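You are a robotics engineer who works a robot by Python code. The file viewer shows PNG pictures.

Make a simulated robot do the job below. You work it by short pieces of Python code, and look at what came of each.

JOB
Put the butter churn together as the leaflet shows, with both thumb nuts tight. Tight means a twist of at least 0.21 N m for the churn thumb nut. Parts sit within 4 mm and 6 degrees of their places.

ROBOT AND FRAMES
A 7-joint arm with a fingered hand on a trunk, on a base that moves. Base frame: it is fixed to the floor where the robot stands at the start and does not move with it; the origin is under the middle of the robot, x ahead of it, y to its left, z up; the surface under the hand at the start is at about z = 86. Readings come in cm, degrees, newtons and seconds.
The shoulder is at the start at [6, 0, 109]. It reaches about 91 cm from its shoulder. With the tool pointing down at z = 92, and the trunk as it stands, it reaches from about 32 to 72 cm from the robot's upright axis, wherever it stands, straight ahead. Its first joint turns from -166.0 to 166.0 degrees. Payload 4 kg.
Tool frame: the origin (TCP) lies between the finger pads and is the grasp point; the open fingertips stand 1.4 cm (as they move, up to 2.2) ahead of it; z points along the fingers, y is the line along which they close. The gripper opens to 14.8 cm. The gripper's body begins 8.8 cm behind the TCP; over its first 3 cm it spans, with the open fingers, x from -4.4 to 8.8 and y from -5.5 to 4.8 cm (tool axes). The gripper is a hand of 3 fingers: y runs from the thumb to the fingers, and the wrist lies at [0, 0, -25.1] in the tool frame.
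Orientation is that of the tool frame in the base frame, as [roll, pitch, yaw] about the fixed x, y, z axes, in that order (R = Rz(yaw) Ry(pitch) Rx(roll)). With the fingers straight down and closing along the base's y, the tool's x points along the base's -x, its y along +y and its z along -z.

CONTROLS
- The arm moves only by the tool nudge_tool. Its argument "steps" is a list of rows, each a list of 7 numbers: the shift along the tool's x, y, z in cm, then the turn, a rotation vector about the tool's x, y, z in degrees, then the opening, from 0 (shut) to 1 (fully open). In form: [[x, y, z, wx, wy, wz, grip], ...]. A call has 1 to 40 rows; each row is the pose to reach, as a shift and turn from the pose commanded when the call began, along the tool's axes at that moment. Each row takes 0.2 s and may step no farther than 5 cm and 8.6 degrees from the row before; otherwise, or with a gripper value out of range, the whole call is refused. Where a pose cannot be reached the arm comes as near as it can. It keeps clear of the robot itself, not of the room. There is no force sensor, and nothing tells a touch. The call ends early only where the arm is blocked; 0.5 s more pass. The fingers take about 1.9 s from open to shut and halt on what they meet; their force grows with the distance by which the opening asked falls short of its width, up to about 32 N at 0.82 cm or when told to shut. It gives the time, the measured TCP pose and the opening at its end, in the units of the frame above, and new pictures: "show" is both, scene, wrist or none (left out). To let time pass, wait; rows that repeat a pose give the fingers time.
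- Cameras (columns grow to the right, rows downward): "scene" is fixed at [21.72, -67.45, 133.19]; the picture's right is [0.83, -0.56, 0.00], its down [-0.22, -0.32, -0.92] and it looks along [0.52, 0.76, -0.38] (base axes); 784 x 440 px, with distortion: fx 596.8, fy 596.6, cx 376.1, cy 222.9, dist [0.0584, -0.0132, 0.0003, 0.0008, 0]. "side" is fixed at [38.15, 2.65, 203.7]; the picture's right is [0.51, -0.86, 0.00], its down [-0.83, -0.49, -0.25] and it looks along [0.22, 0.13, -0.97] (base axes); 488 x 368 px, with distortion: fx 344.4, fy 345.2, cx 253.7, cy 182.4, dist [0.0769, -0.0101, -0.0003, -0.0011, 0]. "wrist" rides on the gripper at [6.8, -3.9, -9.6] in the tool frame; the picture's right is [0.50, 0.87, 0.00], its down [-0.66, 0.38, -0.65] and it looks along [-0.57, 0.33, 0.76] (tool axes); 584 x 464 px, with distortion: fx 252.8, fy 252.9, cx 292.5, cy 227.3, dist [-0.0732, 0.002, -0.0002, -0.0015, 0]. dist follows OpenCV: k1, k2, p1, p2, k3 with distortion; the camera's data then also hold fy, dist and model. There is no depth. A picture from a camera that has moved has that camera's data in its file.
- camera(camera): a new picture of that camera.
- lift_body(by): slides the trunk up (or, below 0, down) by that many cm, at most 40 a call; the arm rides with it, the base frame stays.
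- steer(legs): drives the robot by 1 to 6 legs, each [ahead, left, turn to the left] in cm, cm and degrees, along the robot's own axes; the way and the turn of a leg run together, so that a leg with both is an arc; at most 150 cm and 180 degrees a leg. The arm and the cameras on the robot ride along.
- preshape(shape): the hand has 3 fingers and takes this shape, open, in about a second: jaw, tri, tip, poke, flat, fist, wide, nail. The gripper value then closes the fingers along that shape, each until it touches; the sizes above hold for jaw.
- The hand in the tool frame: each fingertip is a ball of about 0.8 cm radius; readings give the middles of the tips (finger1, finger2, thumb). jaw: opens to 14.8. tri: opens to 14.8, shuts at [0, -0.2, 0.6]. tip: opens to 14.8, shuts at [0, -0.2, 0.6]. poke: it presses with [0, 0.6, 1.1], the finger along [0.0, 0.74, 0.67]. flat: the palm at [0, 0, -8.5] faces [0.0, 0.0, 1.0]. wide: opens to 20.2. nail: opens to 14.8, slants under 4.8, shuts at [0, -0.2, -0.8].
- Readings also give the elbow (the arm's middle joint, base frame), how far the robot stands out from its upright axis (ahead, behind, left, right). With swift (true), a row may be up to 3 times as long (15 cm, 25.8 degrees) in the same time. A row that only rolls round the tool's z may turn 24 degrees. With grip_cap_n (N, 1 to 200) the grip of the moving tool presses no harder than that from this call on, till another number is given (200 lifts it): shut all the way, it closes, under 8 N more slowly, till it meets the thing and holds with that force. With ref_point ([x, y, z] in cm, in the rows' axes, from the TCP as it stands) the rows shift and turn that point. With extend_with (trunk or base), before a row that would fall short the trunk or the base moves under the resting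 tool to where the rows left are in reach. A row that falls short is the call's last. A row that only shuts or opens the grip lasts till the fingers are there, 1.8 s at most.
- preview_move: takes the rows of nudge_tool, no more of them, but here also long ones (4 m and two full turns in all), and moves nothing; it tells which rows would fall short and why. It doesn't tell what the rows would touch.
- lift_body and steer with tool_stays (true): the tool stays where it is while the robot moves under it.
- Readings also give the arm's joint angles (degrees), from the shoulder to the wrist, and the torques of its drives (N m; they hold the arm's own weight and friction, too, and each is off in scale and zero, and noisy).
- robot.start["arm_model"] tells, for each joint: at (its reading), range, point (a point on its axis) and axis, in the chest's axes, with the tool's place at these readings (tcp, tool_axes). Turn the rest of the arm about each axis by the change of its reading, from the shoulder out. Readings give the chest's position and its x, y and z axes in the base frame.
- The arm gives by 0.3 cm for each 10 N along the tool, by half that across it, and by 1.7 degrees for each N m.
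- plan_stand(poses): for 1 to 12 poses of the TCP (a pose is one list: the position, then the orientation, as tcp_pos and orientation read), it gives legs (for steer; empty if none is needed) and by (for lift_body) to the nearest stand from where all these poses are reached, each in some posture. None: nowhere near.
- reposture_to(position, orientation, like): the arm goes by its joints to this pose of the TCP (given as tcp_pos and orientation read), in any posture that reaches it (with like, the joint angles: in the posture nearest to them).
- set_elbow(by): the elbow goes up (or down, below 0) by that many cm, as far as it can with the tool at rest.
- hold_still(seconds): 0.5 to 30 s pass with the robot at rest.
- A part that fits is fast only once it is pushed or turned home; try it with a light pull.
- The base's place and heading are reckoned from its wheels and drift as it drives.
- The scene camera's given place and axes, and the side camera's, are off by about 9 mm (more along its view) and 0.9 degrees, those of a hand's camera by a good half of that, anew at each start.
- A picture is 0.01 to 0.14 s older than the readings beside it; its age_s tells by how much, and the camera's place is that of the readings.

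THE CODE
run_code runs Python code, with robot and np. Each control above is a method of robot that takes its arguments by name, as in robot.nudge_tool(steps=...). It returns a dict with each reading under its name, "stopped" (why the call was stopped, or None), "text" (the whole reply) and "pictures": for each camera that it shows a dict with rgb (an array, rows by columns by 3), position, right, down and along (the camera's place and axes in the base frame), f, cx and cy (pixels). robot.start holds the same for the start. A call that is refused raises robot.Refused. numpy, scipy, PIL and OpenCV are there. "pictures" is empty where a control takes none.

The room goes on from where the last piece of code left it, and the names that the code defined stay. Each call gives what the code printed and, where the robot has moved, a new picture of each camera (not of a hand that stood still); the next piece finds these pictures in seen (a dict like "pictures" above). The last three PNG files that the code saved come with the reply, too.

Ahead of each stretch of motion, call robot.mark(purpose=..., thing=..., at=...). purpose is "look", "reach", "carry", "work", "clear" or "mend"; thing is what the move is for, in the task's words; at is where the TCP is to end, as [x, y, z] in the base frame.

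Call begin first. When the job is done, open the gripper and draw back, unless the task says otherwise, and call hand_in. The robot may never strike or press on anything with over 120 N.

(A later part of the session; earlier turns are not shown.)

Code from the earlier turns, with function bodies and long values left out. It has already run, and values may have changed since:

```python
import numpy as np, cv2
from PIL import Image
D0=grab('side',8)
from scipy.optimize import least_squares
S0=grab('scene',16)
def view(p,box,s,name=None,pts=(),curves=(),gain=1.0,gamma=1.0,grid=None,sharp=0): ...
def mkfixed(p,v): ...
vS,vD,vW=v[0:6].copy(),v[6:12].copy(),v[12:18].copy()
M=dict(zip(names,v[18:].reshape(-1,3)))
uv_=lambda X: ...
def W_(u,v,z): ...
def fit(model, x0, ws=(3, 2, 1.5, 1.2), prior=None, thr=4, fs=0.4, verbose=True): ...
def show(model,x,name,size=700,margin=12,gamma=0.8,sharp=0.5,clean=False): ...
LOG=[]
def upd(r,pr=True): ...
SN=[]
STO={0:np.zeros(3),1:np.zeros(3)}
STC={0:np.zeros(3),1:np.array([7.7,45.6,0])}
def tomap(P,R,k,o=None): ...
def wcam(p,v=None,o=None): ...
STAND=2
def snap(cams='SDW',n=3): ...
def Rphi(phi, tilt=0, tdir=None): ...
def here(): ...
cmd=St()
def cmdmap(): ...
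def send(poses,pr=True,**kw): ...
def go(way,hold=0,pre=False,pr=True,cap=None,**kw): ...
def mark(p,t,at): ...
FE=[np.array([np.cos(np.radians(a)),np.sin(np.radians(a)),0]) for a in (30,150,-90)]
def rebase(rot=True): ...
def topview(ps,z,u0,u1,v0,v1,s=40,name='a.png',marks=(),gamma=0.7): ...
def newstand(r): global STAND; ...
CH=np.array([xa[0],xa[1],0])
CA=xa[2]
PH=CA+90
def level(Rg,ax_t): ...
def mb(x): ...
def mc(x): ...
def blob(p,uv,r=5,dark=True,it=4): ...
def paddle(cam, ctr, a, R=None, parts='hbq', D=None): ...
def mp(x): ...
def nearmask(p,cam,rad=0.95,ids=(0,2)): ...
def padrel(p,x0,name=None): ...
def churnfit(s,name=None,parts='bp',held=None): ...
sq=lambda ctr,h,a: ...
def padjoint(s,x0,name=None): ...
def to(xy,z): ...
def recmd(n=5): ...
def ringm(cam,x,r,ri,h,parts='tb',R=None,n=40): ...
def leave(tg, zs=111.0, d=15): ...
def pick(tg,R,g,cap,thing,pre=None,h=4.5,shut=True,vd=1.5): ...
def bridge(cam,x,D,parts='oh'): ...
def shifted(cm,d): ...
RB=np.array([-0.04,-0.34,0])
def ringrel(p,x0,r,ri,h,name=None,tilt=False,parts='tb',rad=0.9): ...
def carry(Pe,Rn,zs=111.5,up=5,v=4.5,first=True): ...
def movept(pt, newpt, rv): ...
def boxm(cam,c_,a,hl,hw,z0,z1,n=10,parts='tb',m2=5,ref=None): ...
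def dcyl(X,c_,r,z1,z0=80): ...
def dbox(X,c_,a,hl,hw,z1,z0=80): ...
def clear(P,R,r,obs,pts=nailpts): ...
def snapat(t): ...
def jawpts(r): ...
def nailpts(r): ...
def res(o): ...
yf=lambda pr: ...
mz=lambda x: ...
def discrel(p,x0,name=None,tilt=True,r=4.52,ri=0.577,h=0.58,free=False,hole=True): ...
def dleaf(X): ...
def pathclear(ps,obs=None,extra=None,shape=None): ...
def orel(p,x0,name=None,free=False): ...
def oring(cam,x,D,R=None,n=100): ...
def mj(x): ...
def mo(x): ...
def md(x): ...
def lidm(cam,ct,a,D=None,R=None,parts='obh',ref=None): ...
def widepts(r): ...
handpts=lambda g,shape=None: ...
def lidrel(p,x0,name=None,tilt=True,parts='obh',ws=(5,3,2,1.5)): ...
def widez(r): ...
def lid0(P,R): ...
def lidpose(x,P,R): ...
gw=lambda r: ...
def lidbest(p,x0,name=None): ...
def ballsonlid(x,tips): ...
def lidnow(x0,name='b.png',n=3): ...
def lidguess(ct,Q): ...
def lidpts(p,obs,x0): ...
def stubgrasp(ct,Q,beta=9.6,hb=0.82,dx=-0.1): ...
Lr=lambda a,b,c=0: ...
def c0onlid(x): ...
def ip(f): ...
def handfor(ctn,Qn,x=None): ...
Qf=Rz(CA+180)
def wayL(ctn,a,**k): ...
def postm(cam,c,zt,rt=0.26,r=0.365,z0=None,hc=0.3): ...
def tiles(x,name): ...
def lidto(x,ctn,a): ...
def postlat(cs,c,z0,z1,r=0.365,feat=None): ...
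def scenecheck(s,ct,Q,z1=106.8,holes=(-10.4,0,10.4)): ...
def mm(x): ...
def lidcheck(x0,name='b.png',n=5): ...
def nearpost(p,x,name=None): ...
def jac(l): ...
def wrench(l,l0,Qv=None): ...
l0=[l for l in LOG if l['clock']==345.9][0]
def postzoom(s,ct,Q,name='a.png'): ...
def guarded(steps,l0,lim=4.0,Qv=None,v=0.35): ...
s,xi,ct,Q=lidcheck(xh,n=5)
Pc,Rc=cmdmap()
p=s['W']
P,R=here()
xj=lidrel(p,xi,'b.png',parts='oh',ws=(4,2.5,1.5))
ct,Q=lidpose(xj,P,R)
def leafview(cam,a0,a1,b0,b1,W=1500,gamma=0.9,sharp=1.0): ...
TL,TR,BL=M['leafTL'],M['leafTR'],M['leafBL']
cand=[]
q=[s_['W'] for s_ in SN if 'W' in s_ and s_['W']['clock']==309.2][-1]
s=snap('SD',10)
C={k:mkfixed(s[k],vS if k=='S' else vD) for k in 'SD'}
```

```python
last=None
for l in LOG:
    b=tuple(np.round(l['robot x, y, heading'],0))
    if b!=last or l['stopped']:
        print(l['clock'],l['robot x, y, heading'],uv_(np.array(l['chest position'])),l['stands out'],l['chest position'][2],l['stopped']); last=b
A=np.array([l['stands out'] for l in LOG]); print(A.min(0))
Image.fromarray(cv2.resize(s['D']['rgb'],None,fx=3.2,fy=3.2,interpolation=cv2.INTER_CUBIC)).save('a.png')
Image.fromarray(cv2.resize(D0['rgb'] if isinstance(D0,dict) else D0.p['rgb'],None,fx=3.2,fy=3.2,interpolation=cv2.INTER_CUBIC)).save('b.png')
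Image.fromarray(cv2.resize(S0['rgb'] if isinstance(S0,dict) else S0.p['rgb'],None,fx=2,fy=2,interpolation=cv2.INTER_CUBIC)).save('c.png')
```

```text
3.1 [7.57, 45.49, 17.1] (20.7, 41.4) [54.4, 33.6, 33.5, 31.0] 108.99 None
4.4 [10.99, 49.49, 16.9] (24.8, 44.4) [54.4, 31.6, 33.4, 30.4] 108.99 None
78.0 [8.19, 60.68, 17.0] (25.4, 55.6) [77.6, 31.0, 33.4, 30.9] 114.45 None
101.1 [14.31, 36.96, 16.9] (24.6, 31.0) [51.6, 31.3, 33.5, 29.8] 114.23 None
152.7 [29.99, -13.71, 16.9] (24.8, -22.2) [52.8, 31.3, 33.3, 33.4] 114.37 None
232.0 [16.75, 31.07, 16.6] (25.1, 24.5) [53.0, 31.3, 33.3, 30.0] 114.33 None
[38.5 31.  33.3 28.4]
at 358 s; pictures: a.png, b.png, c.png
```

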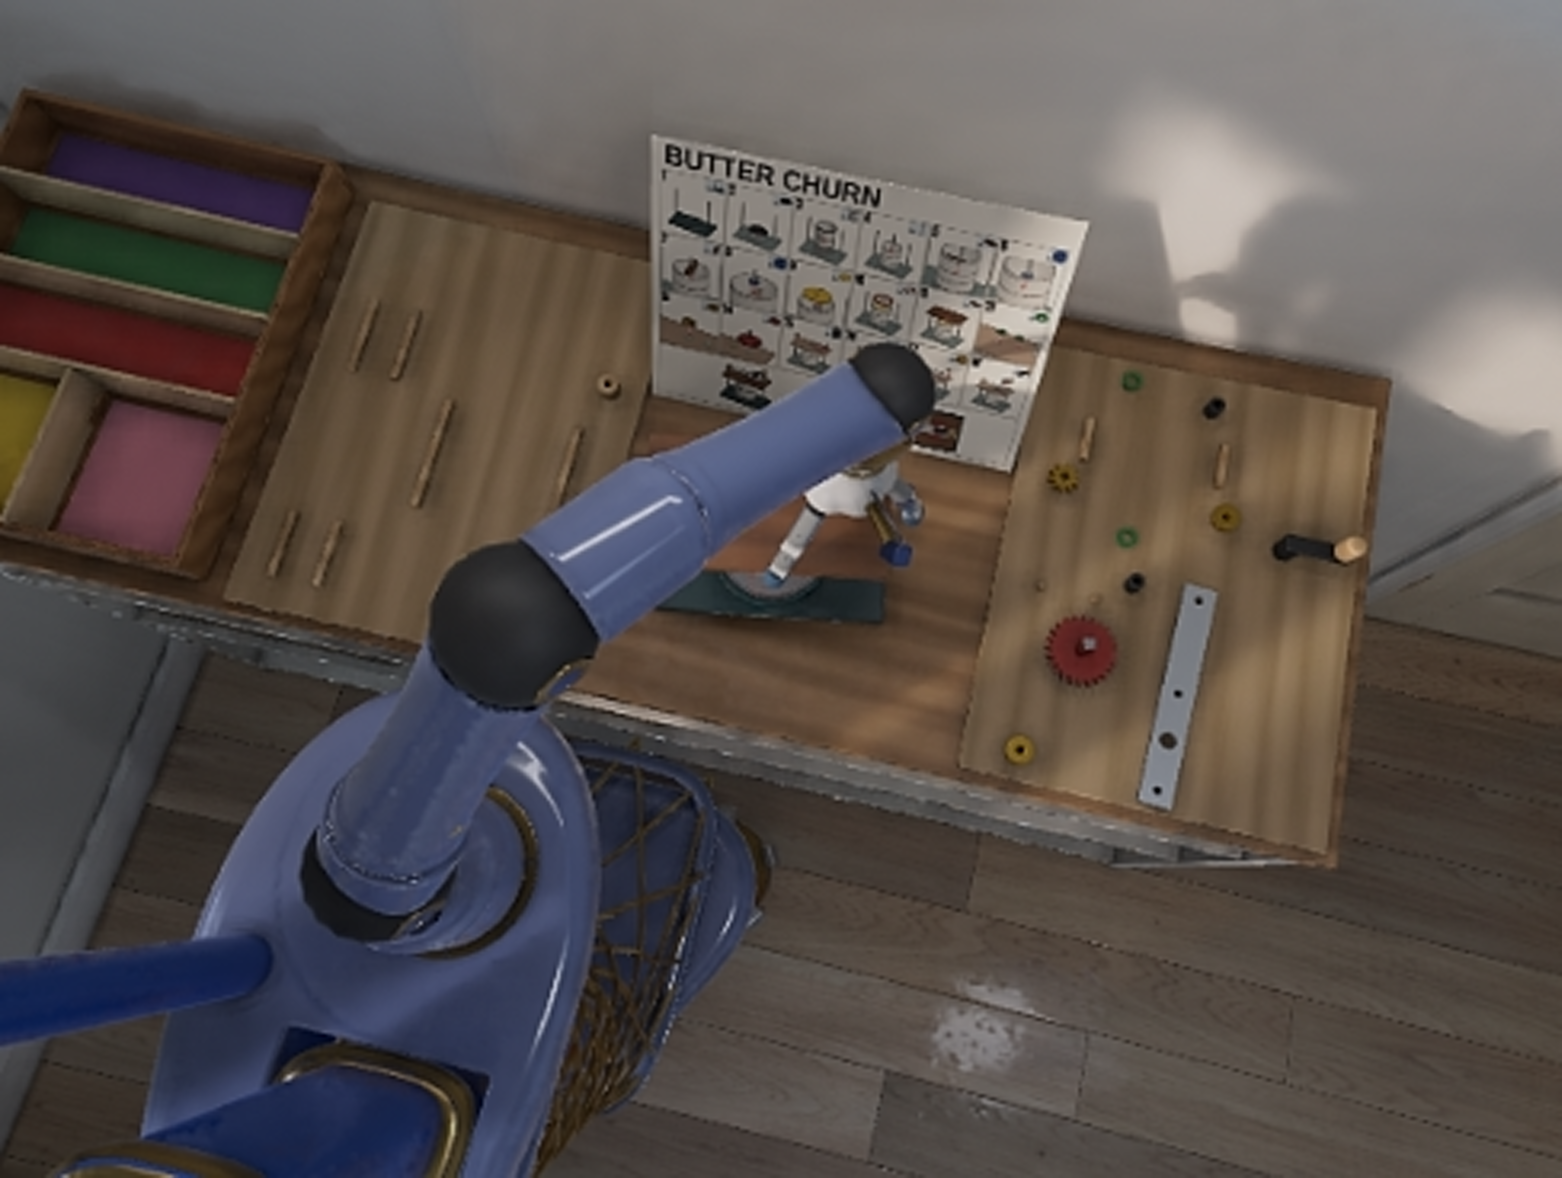

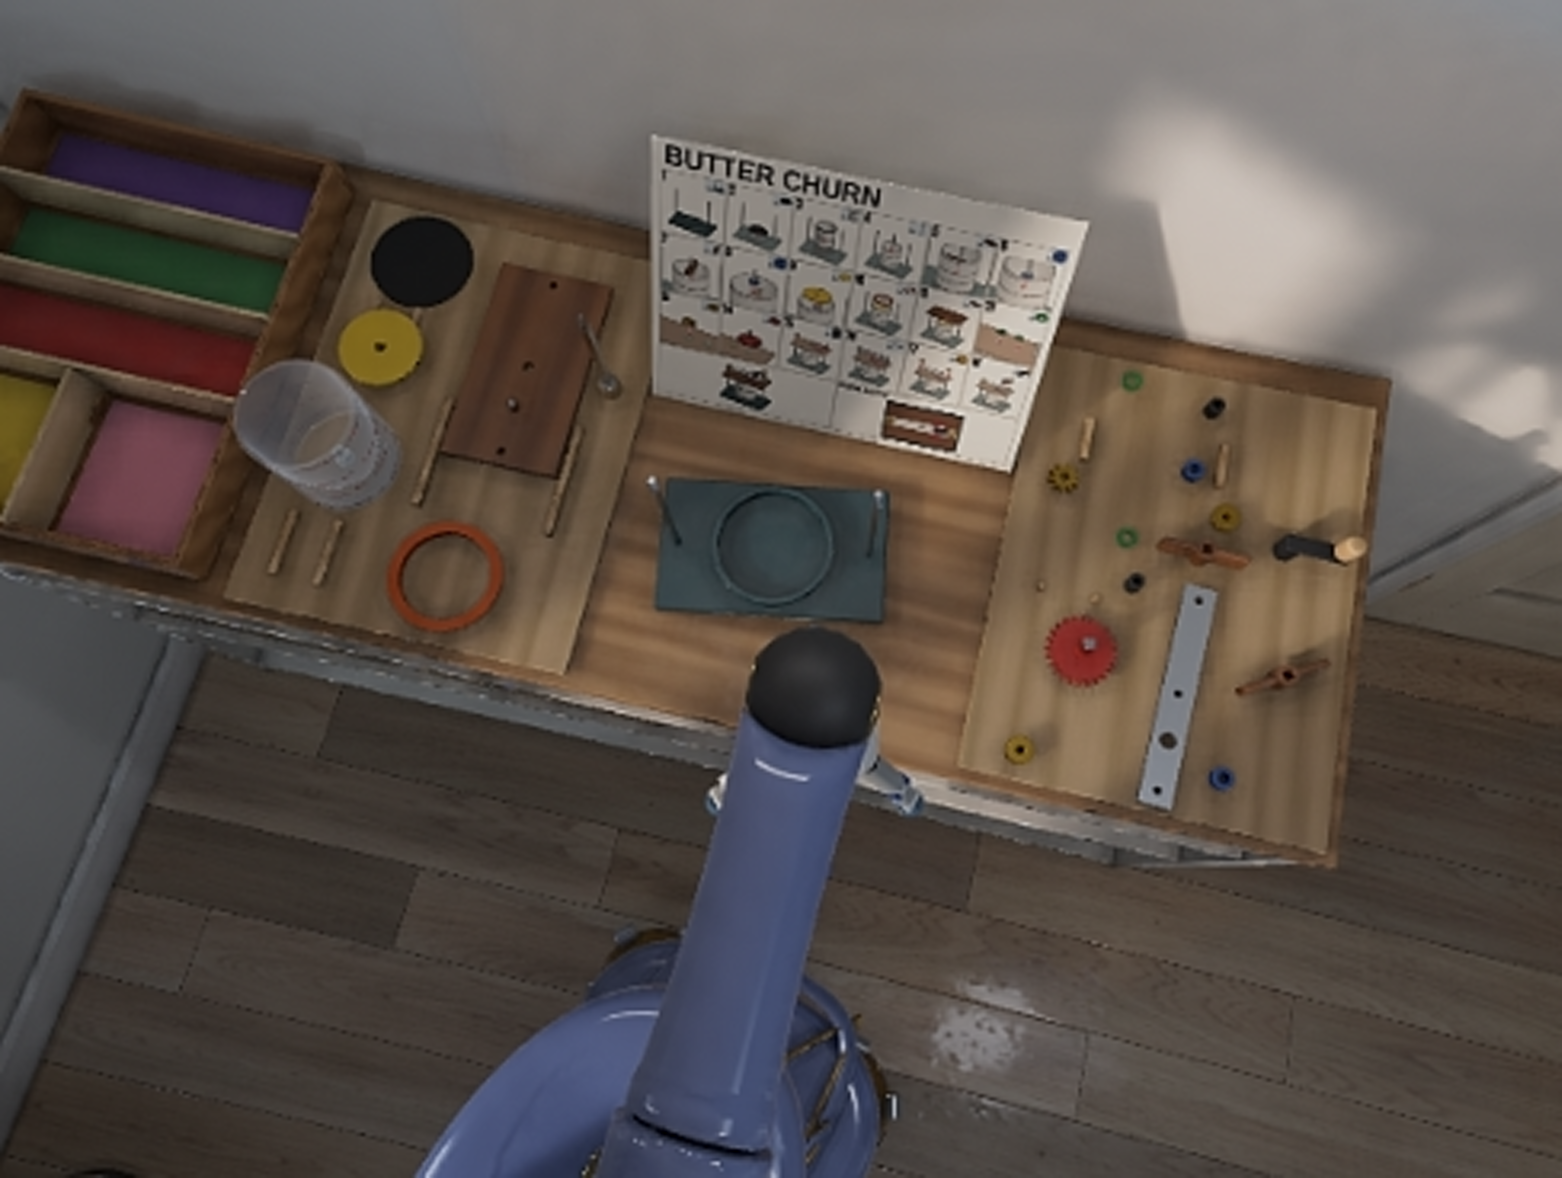

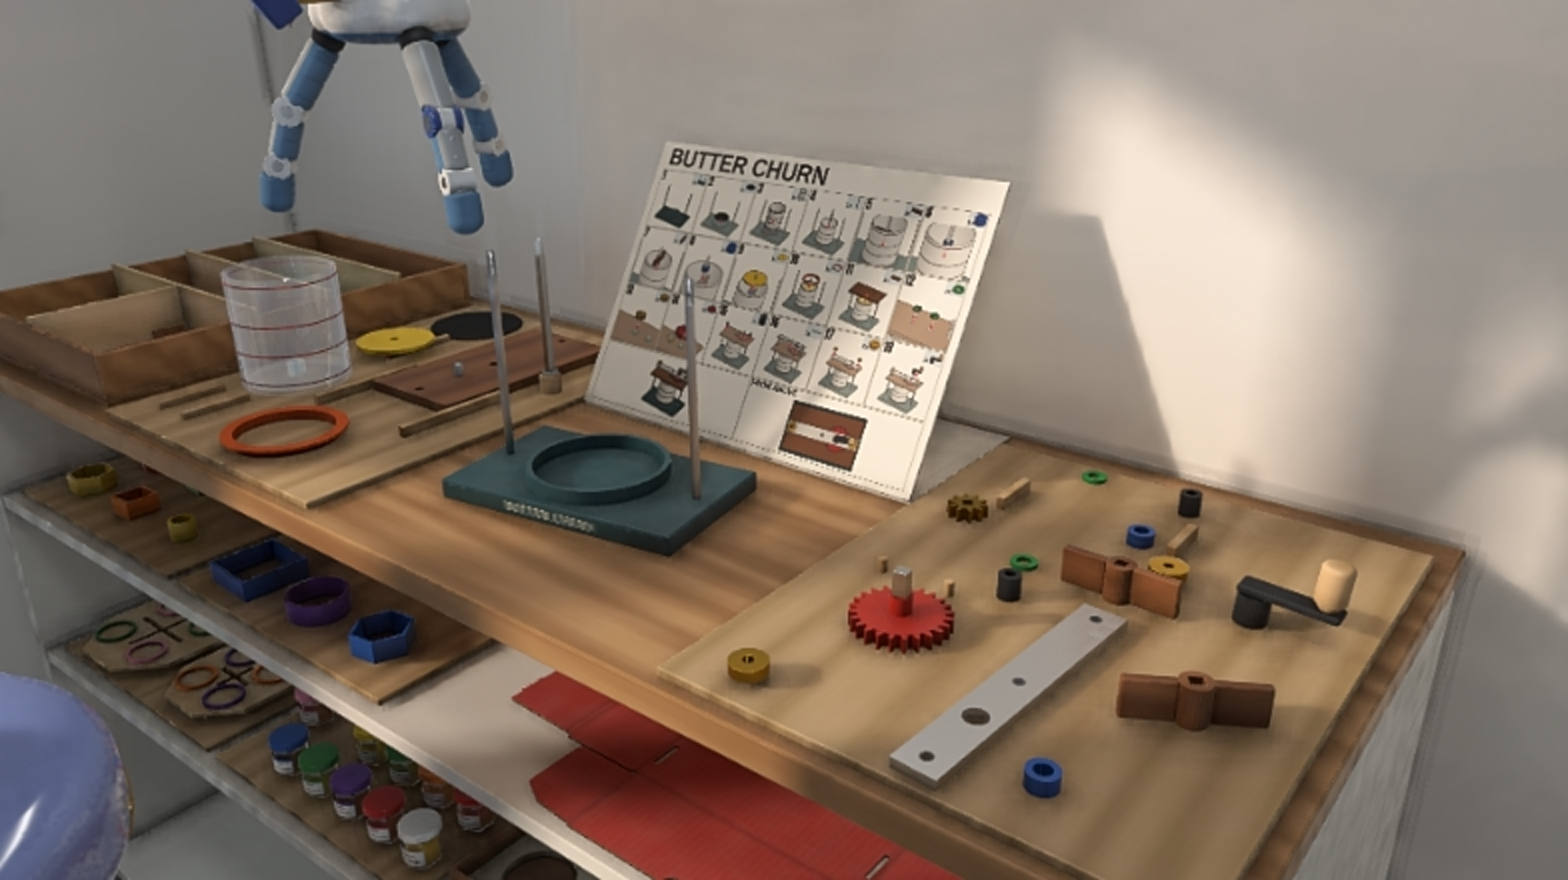

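```python
tl=[]; want=[4.4,101.1,152.7,358.1]; PS=[]
allD=[s_['D'] for s_ in SN if 'D' in s_]
print(sorted(set((q['stand'],q['clock']) for q in allD)))
q1=[q for q in allD if q['stand']==5]; 
for q in [q1[2],q1[-3],allD[-1]]:
    tl.append(view(q,(150,190,430,368),3.2,gamma=0.55,sharp=0.6,grid=20)); PS.append(q); print(q['clock'])
d0=D0 if isinstance(D0,dict) else D0.p
tl.append(view(d0,(100,190,380,368),3.2,gamma=0.55,sharp=0.6,grid=20))
Image.fromarray(np.vstack([np.hstack(tl[:2]),np.hstack(tl[2:])])).save('a.png')
```

```text
[(0, 0), (1, 3.1), (2, 5.9), (2, 10.2), (2, 11.7), (2, 14.1), (2, 21.4), (2, 22.7), (2, 32.3), (2, 34.6), (2, 39.4), (2, 40.6), (2, 46.7), (2, 63.4), (2, 66.1), (2, 75.1), (4, 101.1), (4, 129.2), (4, 130.5), (4, 131.0), (4, 135.4), (4, 138.4), (4, 140.3), (4, 144.4), (4, 145.9), (4, 149.2), (5, 152.7), (5, 156.1), (5, 161.0), (5, 162.8), (5, 167.4), (5, 173.6), (5, 176.1), (5, 179.2), (5, 181.0), (5, 182.5), (5, 186.5), (5, 188.1), (5, 192.5), (5, 198.0), (5, 202.6), (5, 204.6), (5, 209.0), (5, 213.8), (5, 215.4), (5, 216.1), (5, 222.5), (5, 225.1), (5, 228.4), (6, 232.0), (6, 234.2), (6, 236.6), (6, 242.6), (6, 243.9), (6, 245.3), (6, 248.6), (6, 252.0), (6, 254.9), (6, 260.9), (6, 262.1), (6, 265.6), (6, 271.8), (6, 274.4), (6, 276.1), (6, 281.2), (6, 283.3), (6, 285.9), (6, 288.9), (6, 309.2), (6, 321.1), (6, 342.6), (6, 344.9), (6, 358.1)]
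161.0
225.1
358.1
at 358 s; pictures: a.png
```

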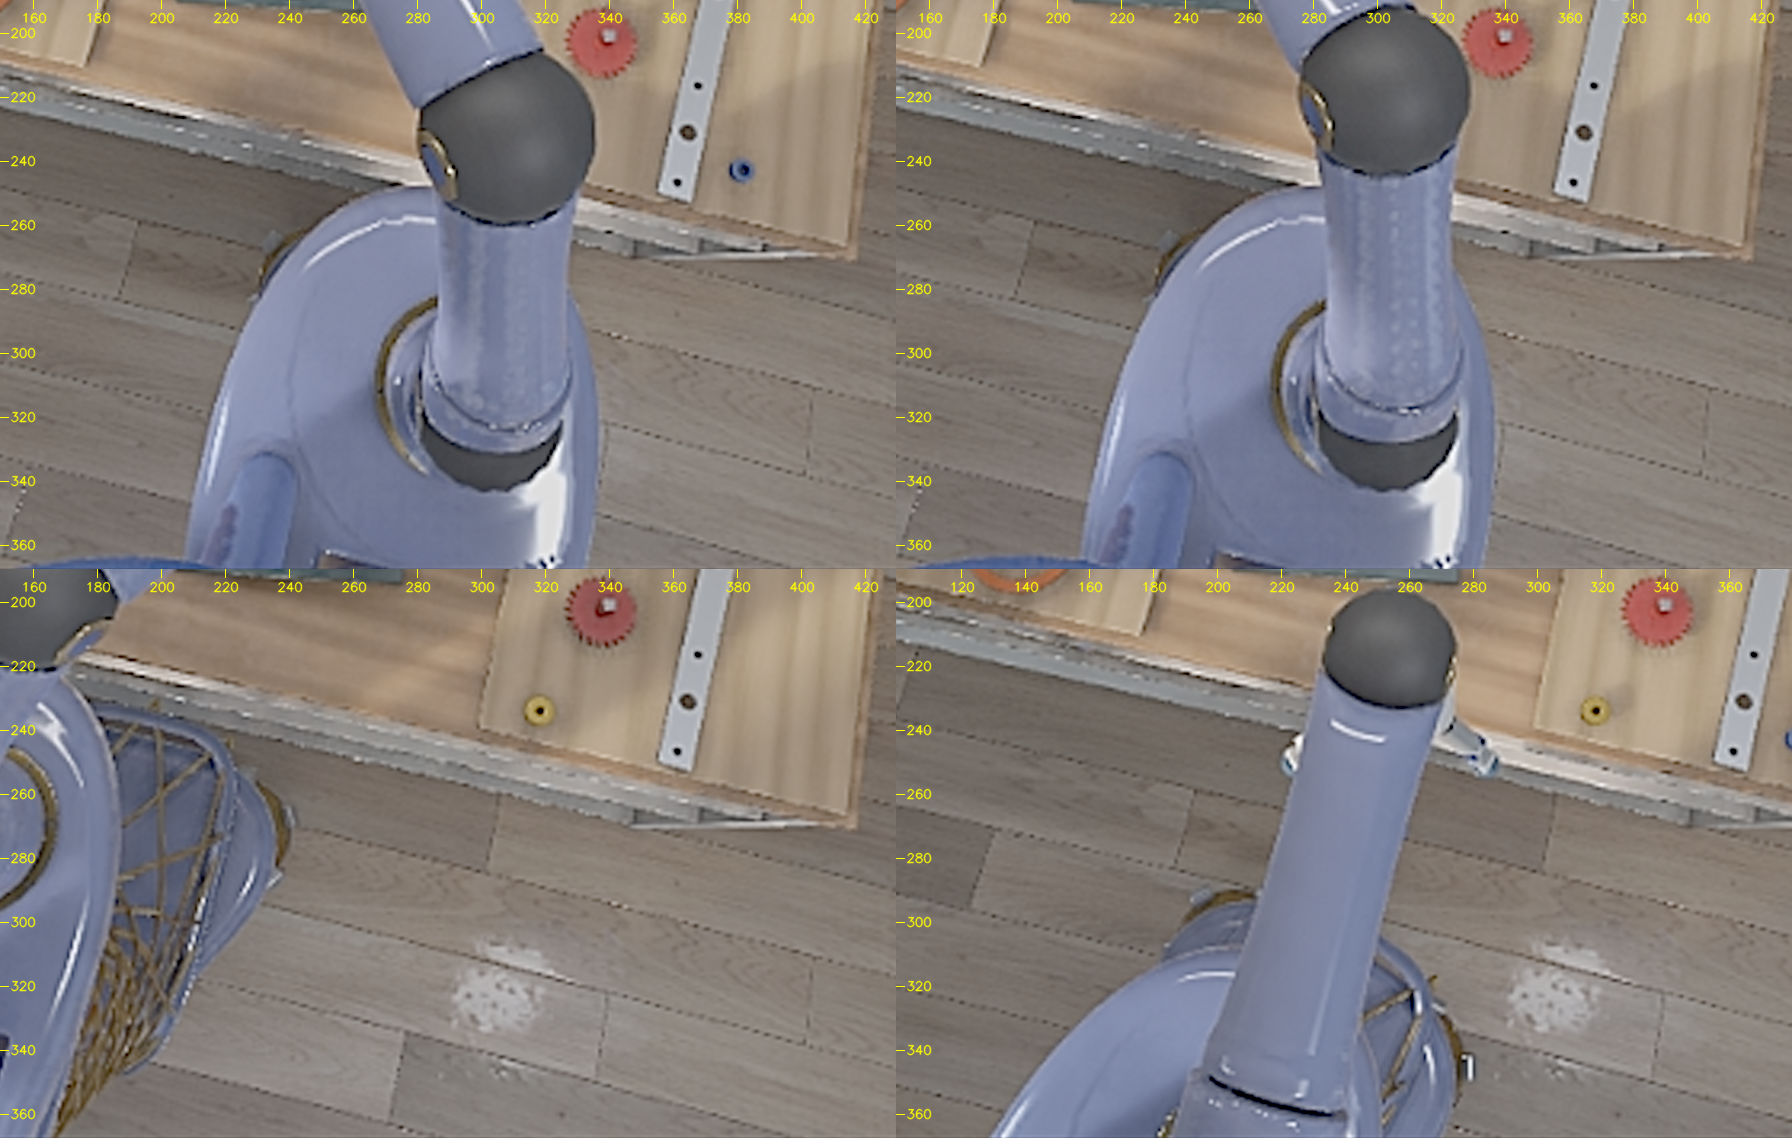

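```python
cd=mkfixed(allD[-1],vD)
def atz(cam,uv,z):
    d=cam.ray(uv); return cam.pos+d*(z-cam.pos[2])/d[2]
for nm,uv in (('rim',(185,232.5)),('rim',(200,235)),('corner',(214,239)),('wheel',(226,252)),('cab bottom',(240,240.5)),('cab bottom',(300,257)),('table edge',(240,229.5))):
    print(nm,[(z,uv_(atz(cd,uv,z))) for z in (0,10,25,40,55,86)])
print('platform',[(z,uv_(atz(mkfixed(q1[2],vD),(283,247),z))) for z in (90,95,100)])
ims=[]
for s_ in SN:
    q=s_.get('W')
    if q is not None and q['clock'] in (342.6,252.0,167.4,173.6) and q['clock'] not in [t for t,_ in ims]: ims.append((q['clock'],q))
Image.fromarray(np.hstack([view(q,(0,0,584,464),0.8,gamma=0.6,grid=50) for t,q in ims])).save('a.png'); print([t for t,_ in ims])
q=[q for t,q in ims if t==342.6][0]; view(q,(280,0,584,130),5.5,'b.png',gamma=0.6,sharp=0.5,grid=20);
```

```text
rim [(0, (50.0, 36.9)), (10, (49.4, 34.7)), (25, (48.4, 31.3)), (40, (47.5, 28.0)), (55, (46.5, 24.6)), (86, (44.6, 17.7))]
rim [(0, (50.6, 27.9)), (10, (49.9, 26.2)), (25, (48.9, 23.5)), (40, (48.0, 20.8)), (55, (47.0, 18.1)), (86, (44.9, 12.5))]
corner [(0, (50.2, 19.4)), (10, (49.6, 18.0)), (25, (48.6, 15.9)), (40, (47.7, 13.9)), (55, (46.7, 11.8)), (86, (44.7, 7.6))]
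wheel [(0, (44.7, 10.7)), (10, (44.3, 9.7)), (25, (43.7, 8.3)), (40, (43.2, 6.9)), (55, (42.6, 5.5)), (86, (41.5, 2.5))]
cab bottom [(0, (52.9, 4.4)), (10, (52.1, 3.7)), (25, (50.9, 2.8)), (40, (49.8, 1.8)), (55, (48.6, 0.9)), (86, (46.2, -1.1))]
cab bottom [(0, (51.8, -31.5)), (10, (51.1, -30.4)), (25, (50.0, -28.7)), (40, (48.9, -27.0)), (55, (47.9, -25.3)), (86, (45.6, -21.8))]
table edge [(0, (59.1, 5.9)), (10, (58.0, 5.2)), (25, (56.4, 4.1)), (40, (54.8, 3.1)), (55, (53.1, 2.0)), (86, (49.8, -0.2))]
platform [(90, (47.1, -15.4)), (95, (46.7, -15.1)), (100, (46.3, -14.8))]
[167.4, 173.6, 252.0, 342.6]
at 358 s; pictures: a.png, b.png
```

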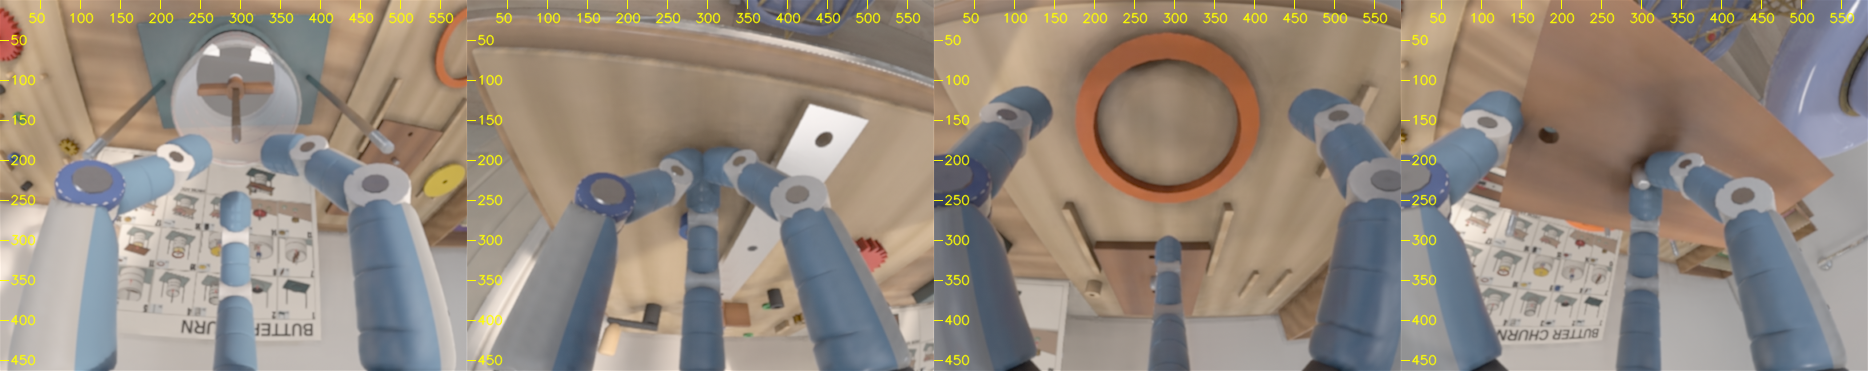

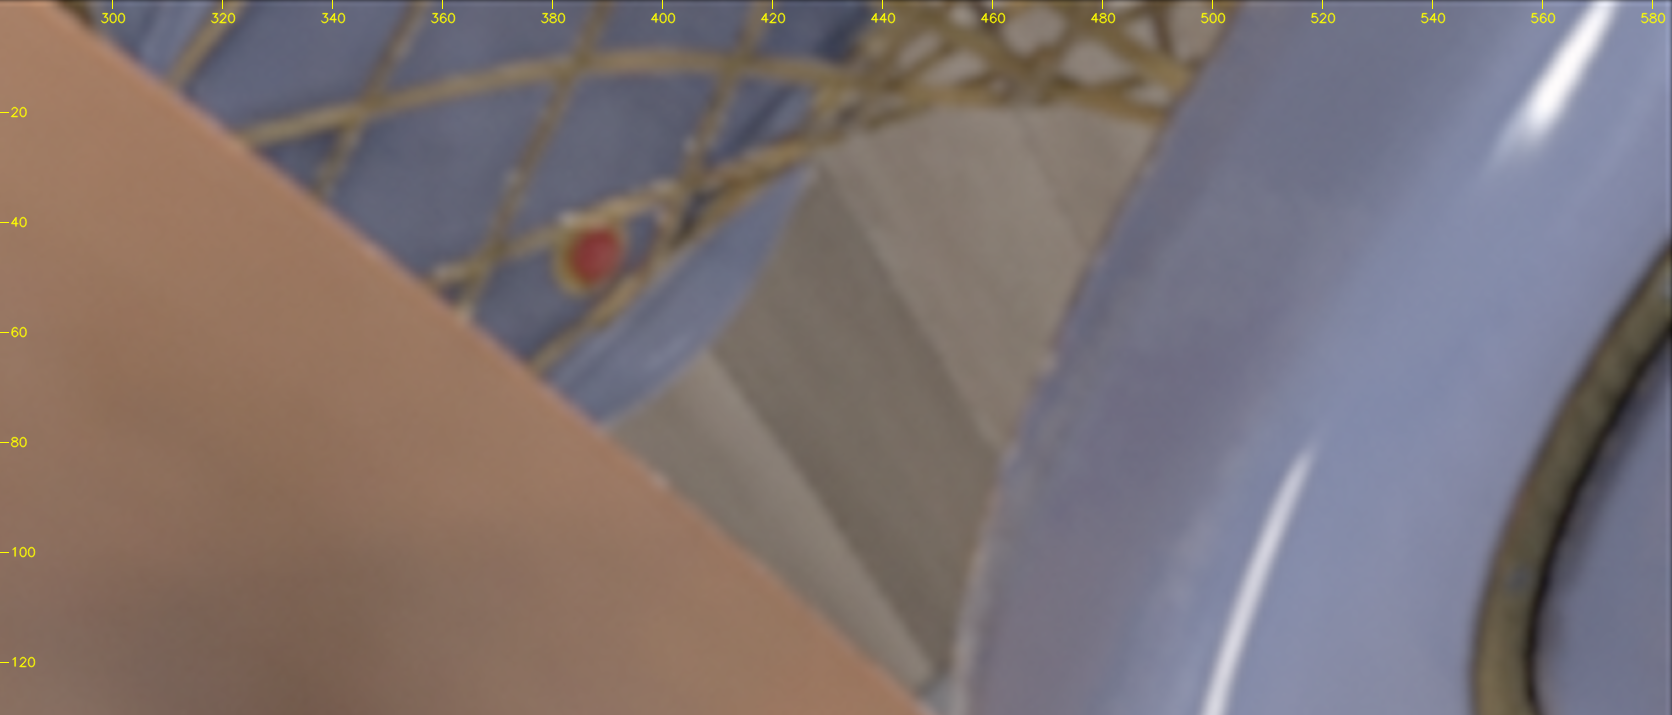

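```python
Pc,Rc=cmdmap(); Pe=W_(72,2.5,113.5)
mark('clear','wooden lid',Pe)
go([dict(P=Pc+[0,0,6.5],b=3),dict(P=Pe,R=Rphi(PH))],v=3.5,acc=1.0)
r=robot.preshape(shape='nail'); upd(r,False); cmd.g=1.0
gA=np.array(M['greenA'])+RB
mark('reach','green washer',gA)
r=robot.steer(legs=[[0.5,-47.5,0.3]]); upd(r); newstand(r); s=snap(n=5); rebase()
print(uv_(tomap(STC[STAND],np.eye(3),STAND)[0]), here()[0], r['stopped'])
Image.fromarray(cv2.resize(s['W']['rgb'],None,fx=2,fy=2,interpolation=cv2.INTER_CUBIC)).save('a.png')
```

```text
t 360.2 map [ 68.12  23.33 113.42] phi 26.7 meas-cmd [-0.05  0.   -0.08] [-0.21 -0.19  0.03] w 15.28 g 0.760 
  q [25.5, 20.9, -2.2, 86.1, 0.7, 72.8, -98.0] tq [-0.2, -12.92, -0.09, -6.69, -0.09, -0.07, -0.08] chest z 114.34 
  tips [[7.38, 4.18, 0.56], [-7.26, 4.25, 0.4], [-0.11, -8.51, 0.49]]
t 364.4 tcp [83.93, -21.59, 113.5] [-179.8, 0.1, 177.2] w 14.73 stop None 
  q [25.5, 21.0, -2.1, 85.9, 0.7, 73.0, -98.1] tq [-0.51, -13.18, 0.01, -6.61, -0.07, -0.1, -0.01] base [31.9, -14.86, 16.8] chest [31.46, -14.9, 114.42]
(24.5, -23.4) [ 82.742 -22.057 113.605] None
at 364 s; pictures: scene, wrist, side, a.png
```

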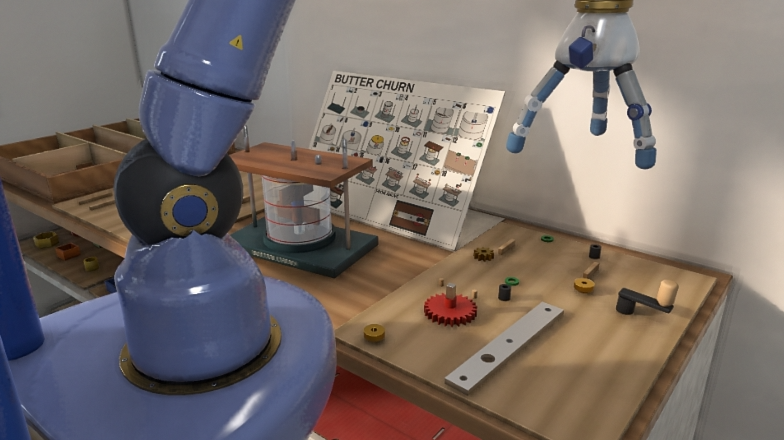

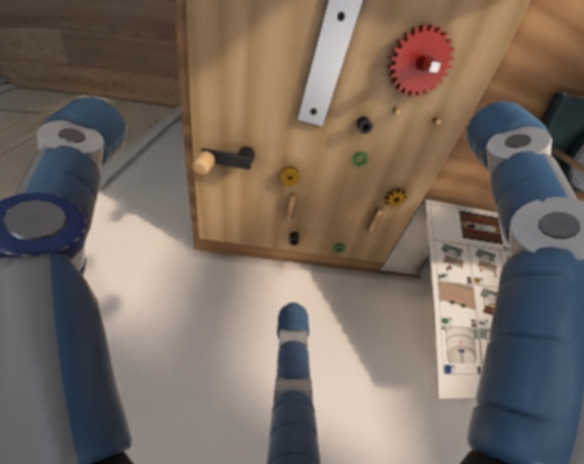

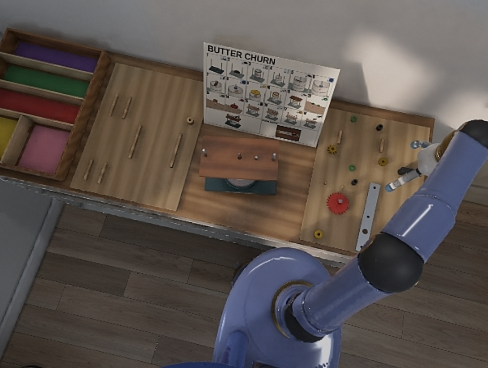

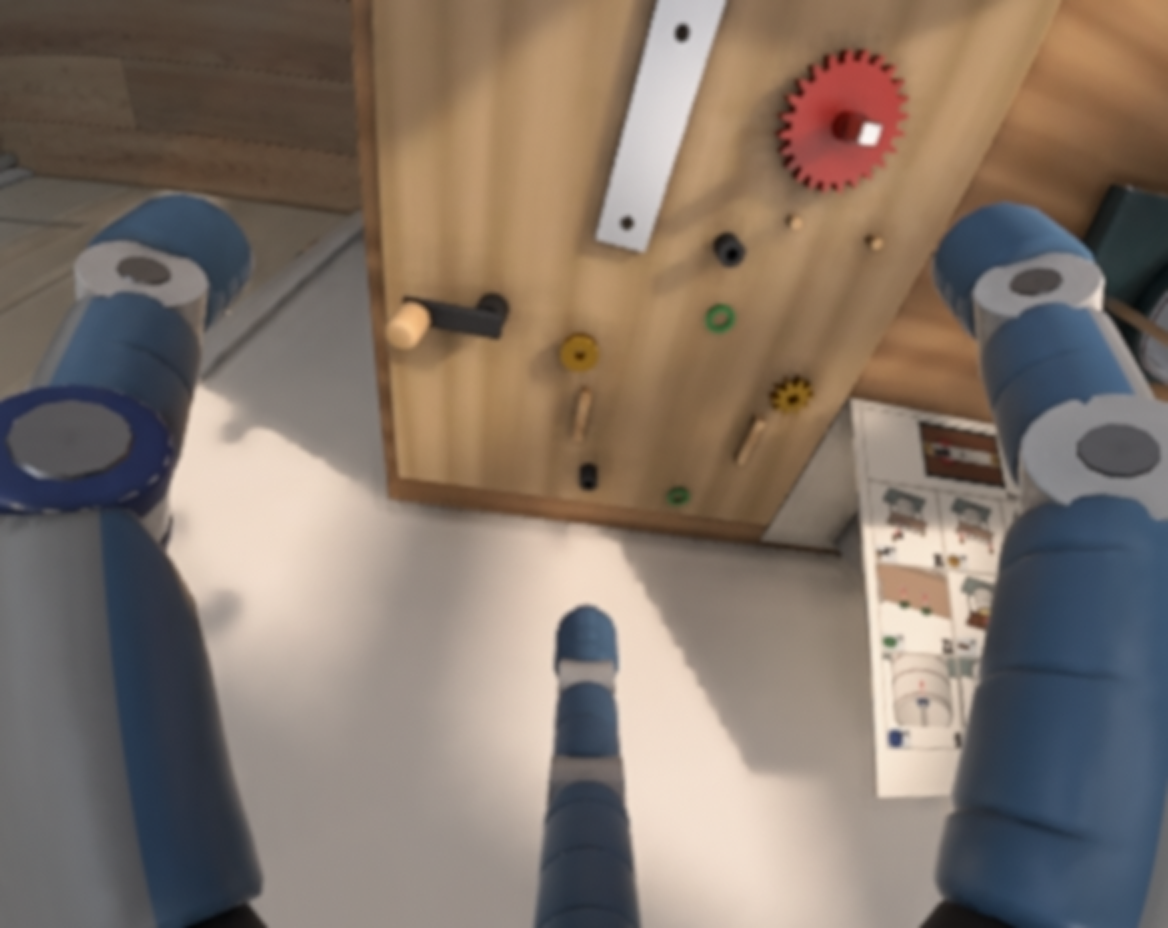

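```python
p=s['W']; cw=wcam(p)
obsL={'greenA':(360,159),'greenB':(339,247.5),'nutB':(289.7,177.3),'br_h2':(341,16),'br_h3':(313.5,111),'pinion':(396.3,199.3),'redtop':(434.5,66.3),'blkA':(365.8,126.8)}
def res(o):
    c=wcam(p,o=o); return np.concatenate([c.proj(np.array(M[k])+RB)-np.array(uv) for k,uv in obsL.items()])
print(np.round(res(STO[STAND]),1))
sol=least_squares(res,STO[STAND]); print(sol.x,np.round(sol.fun,1)); STO[STAND]=sol.x
print(uv_(tomap(STC[STAND],np.eye(3),STAND)[0]))
cw=wcam(p); p.pop('mask',None)
def mm(x): return ringm(cw,x[:3],x[3],x[4],0.42,'t')
x=fit(mm,[*gA,1.15,0.6],ws=(2,1.5,1.2),thr=2,prior=[1,1,0.01,0.3,0.3]); show(mm,x,'a.png',500,clean=True)
for l in LOG:
    if l.get('shape')=='nail': 
        P_,_=tomap(np.array(l['tcp_pos']),np.eye(3),STAND); T=np.array(l['fingertips']); print(l['clock'],'z %.2f'%P_[2],'w',l['width'],np.round([t[:2]@e[:2] for t,e in zip(T,FE)],2),T[:,2],l['joint torques'][1])
```

```text
[ 2.1 -2.9  1.4 -1.1  1.8 -3.   3.  -5.3  2.1 -3.6  2.3 -2.5  3.8 -3.7  3.  -3.8]
[-1.768 -0.197 -0.229] [-0.1 -0.1 -0.   0.5  0.1 -0.2 -0.2 -0.3 -0.2  0.1  0.2 -0.3 -0.   0.6  0.3 -0.4]
(24.0, -23.1)
fit [85.99  -9.128 87.246  1.109  0.501] sd [0.016 0.017 0.013 0.014 0.017] med 0.18 n 60 / 60
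6.8 z 119.10 w 14.79 [8.22 8.19 8.27] [0.64 0.64 0.59] -8.9
10.2 z 93.62 w 13.63 [7.57 7.54 7.57] [0.62 0.53 0.57] -20.35
11.7 z 88.26 w 12.39 [7.13 7.1  7.23] [0.61 0.68 0.68] -21.36
12.1 z 88.22 w 12.5 [7.04 7.02 7.05] [0.64 0.61 0.61] -18.71
12.8 z 88.25 w 11.68 [6.53 6.48 6.62] [0.55 0.64 0.67] -18.27
14.1 z 91.03 w 9.11 [4.77 5.17 5.59] [0.54 0.55 0.52] -20.62
19.0 z 91.01 w 12.83 [7.15 7.22 7.28] [0.59 0.62 0.61] -20.66
20.1 z 88.09 w 12.83 [7.26 7.22 7.28] [0.57 0.62 0.61] -17.13
21.4 z 88.31 w 11.35 [6.62 6.46 6.53] [0.43 0.59 0.55] -17.78
22.7 z 88.95 w 9.56 [5.35 5.64 5.69] [0.67 0.61 0.57] -20.37
29.9 z 90.68 w 10.58 [6.22 6.38 6.3 ] [0.5  0.6  0.55] -20.57
42.8 z 89.34 w 14.39 [8.25 8.15 8.21] [0.6  0.54 0.58] -20.7
45.8 z 89.37 w 10.1 [5.9  5.83 5.83] [0.61 0.5  0.57] -20.61
46.7 z 88.59 w 10.1 [5.9  5.83 5.83] [0.61 0.5  0.57] -20.92
49.1 z 88.68 w 7.62 [4.64 4.56 4.64] [0.56 0.62 0.63] -19.44
50.2 z 88.95 w 9.94 [5.92 5.73 5.88] [0.58 0.66 0.62] -21.42
51.7 z 88.46 w 10.1 [5.91 5.95 5.88] [0.59 0.42 0.62] -19.01
53.0 z 88.49 w 9.53 [5.67 5.77 5.35] [0.55 0.58 0.62] -18.62
54.1 z 88.54 w 8.82 [5.52 5.69 4.89] [0.63 0.58 0.51] -18.6
56.2 z 88.83 w 9.35 [5.48 5.45 5.47] [0.57 0.63 0.66] -21.19
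57.3 z 88.67 w 9.35 [5.48 5.45 5.47] [0.57 0.63 0.66] -18.5
63.4 z 88.65 w 11.77 [6.66 6.69 6.67] [0.59 0.64 0.59] -21.29
66.1 z 89.28 w 14.3 [8.02 8.   8.05] [0.65 0.62 0.6 ] -21.07
66.9 z 88.17 w 14.3 [8.02 8.   8.05] [0.65 0.62 0.6 ] -21.76
72.7 z 88.23 w 13.2 [7.24 7.23 6.87] [0.58 0.68 0.83] -18.93
75.1 z 89.51 w 12.05 [6.96 6.98 7.09] [0.51 0.51 0.63] -20.8
78.0 z 89.61 w 12.33 [6.99 7.06 7.09] [0.58 0.59 0.63] -20.39
81.2 z 89.34 w 14.16 [7.88 7.89 7.92] [0.61 0.59 0.62] -21.49
82.8 z 87.88 w 13.73 [7.77 7.77 7.66] [0.54 0.57 0.63] -21.34
83.2 z 87.84 w 13.73 [7.77 7.77 7.66] [0.54 0.57 0.63] -21.13
88.4 z 87.84 w 12.73 [7.2  7.14 6.51] [0.64 0.56 0.71] -21.04
90.5 z 90.23 w 12.73 [7.22 7.14 6.51] [0.68 0.56 0.71] -20.82
97.2 z 111.54 w 12.73 [7.22 7.14 6.51] [0.68 0.56 0.71] -10.42
101.1 z 111.44 w 12.73 [7.22 7.14 6.51] [0.68 0.56 0.71] -11.27
105.4 z 94.39 w 12.73 [7.22 7.14 6.51] [0.68 0.56 0.71] -15.48
107.7 z 91.34 w 12.73 [7.22 7.14 6.51] [0.68 0.56 0.71] -15.79
108.9 z 91.31 w 14.05 [7.99 7.88 7.84] [0.61 0.57 0.56] -15.15
111.7 z 91.27 w 5.25 [3.49 3.43 3.56] [-0.55 -0.55 -0.52] -15.41
113.5 z 90.08 w 5.27 [3.49 3.53 3.56] [-0.55 -0.33 -0.52] -15.99
114.5 z 93.30 w 5.38 [3.49 3.55 3.56] [-0.55 -0.4  -0.52] -15.03
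119.0 z 103.22 w 14.77 [8.35 8.16 8.27] [0.62 0.55 0.64] -12.64
120.4 z 97.29 w 13.1 [7.43 7.55 7.44] [0.64 0.54 0.61] -13.49
122.4 z 97.27 w 10.97 [6.16 6.47 6.42] [0.52 0.63 0.61] -13.39
123.6 z 101.50 w 10.91 [6.16 6.43 6.42] [0.52 0.56 0.61] -15.14
129.2 z 101.74 w 10.9 [6.   6.43 6.42] [0.6  0.54 0.61] -16.73
130.5 z 99.09 w 10.9 [6.   6.43 6.42] [0.6  0.54 0.61] -17.36
131.0 z 98.87 w 10.89 [6.   6.43 6.42] [0.6  0.54 0.61] -15.23
176.1 z 92.49 w 13.9 [7.36 7.57 7.53] [0.85 0.76 0.88] -12.76
179.2 z 87.02 w 3.62 [2.58 2.55 2.59] [-0.78 -0.82 -0.87] -13.71
179.7 z 86.86 w 3.59 [2.58 2.55 2.59] [-0.78 -0.82 -0.87] -12.23
181.0 z 86.79 w 1.77 [1.7  1.44 1.7 ] [-0.85 -0.76 -0.78] -13.29
182.5 z 90.20 w 1.82 [1.72 1.44 1.62] [-0.89 -0.76 -0.87] -13.46
186.5 z 107.72 w 1.82 [1.72 1.5  1.62] [-0.89 -0.92 -0.87] -13.76
188.1 z 103.57 w 1.85 [1.72 1.5  1.82] [-0.89 -0.92 -0.91] -13.99
189.4 z 100.35 w 1.85 [1.72 1.5  1.82] [-0.89 -0.92 -0.91] -14.32
190.8 z 100.32 w 2.84 [2.26 2.25 2.18] [-0.8  -0.76 -0.82] -13.94
192.5 z 110.03 w 2.9 [2.26 2.25 2.18] [-0.8  -0.76 -0.82] -12.55
196.5 z 88.26 w 4.69 [3.11 3.13 3.03] [-0.72 -0.77 -0.82] -17.67
198.0 z 88.28 w 1.92 [1.97 1.65 1.77] [-0.74 -0.8  -0.8 ] -17.03
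202.6 z 109.35 w 1.75 [1.91 1.49 1.6 ] [-0.96 -0.98 -0.83] -13.34
204.6 z 104.61 w 1.75 [1.91 1.49 1.6 ] [-0.96 -0.98 -0.83] -13.59
205.9 z 100.76 w 1.75 [1.91 1.49 1.6 ] [-0.96 -0.98 -0.83] -14.25
207.2 z 100.80 w 3.22 [2.38 2.42 2.44] [-0.79 -0.88 -0.8 ] -13.84
209.0 z 110.09 w 3.21 [2.38 2.42 2.44] [-0.79 -0.88 -0.8 ] -12.41
361.1 z 113.39 w 14.73 [8.31 8.12 8.2 ] [0.65 0.66 0.69] -12.81
364.4 z 113.50 w 14.73 [8.31 8.12 8.2 ] [0.65 0.66 0.69] -13.18
at 364 s; pictures: a.png
```

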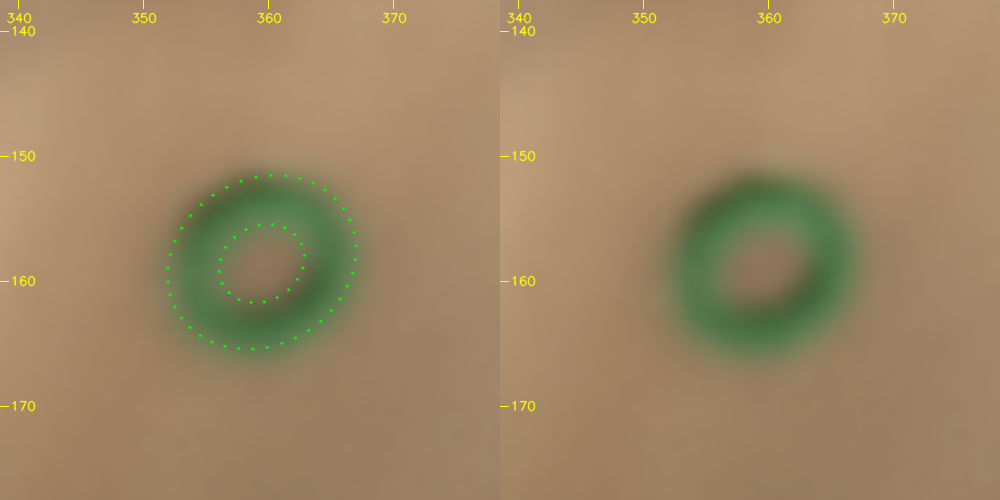

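```python
tl=[]
for t in (179.2,181.0,182.5):
    q=[s_['W'] for s_ in SN if 'W' in s_ and s_['W']['clock']==t][-1]; tl.append(view(q,(200,150,385,320),3.2,gamma=0.6,sharp=0.6,grid=20))
Image.fromarray(np.hstack(tl)).save('a.png')
tl=[]
for t in (179.2,181.0,182.5):
    q=[s_['S'] for s_ in SN if 'S' in s_ and s_['S']['clock']==t][-1]; c=mkfixed(q,vS); P_,_=tomap(q['P2'],q['R2'],q['stand']); uv=c.proj(P_).round(); tl.append(view(q,(uv[0]-50,uv[1]-70,uv[0]+50,uv[1]+25),6,gamma=0.7,sharp=0.6,grid=20))
Image.fromarray(np.hstack(tl)).save('b.png')
```

```text
at 364 s; pictures: a.png, b.png
```

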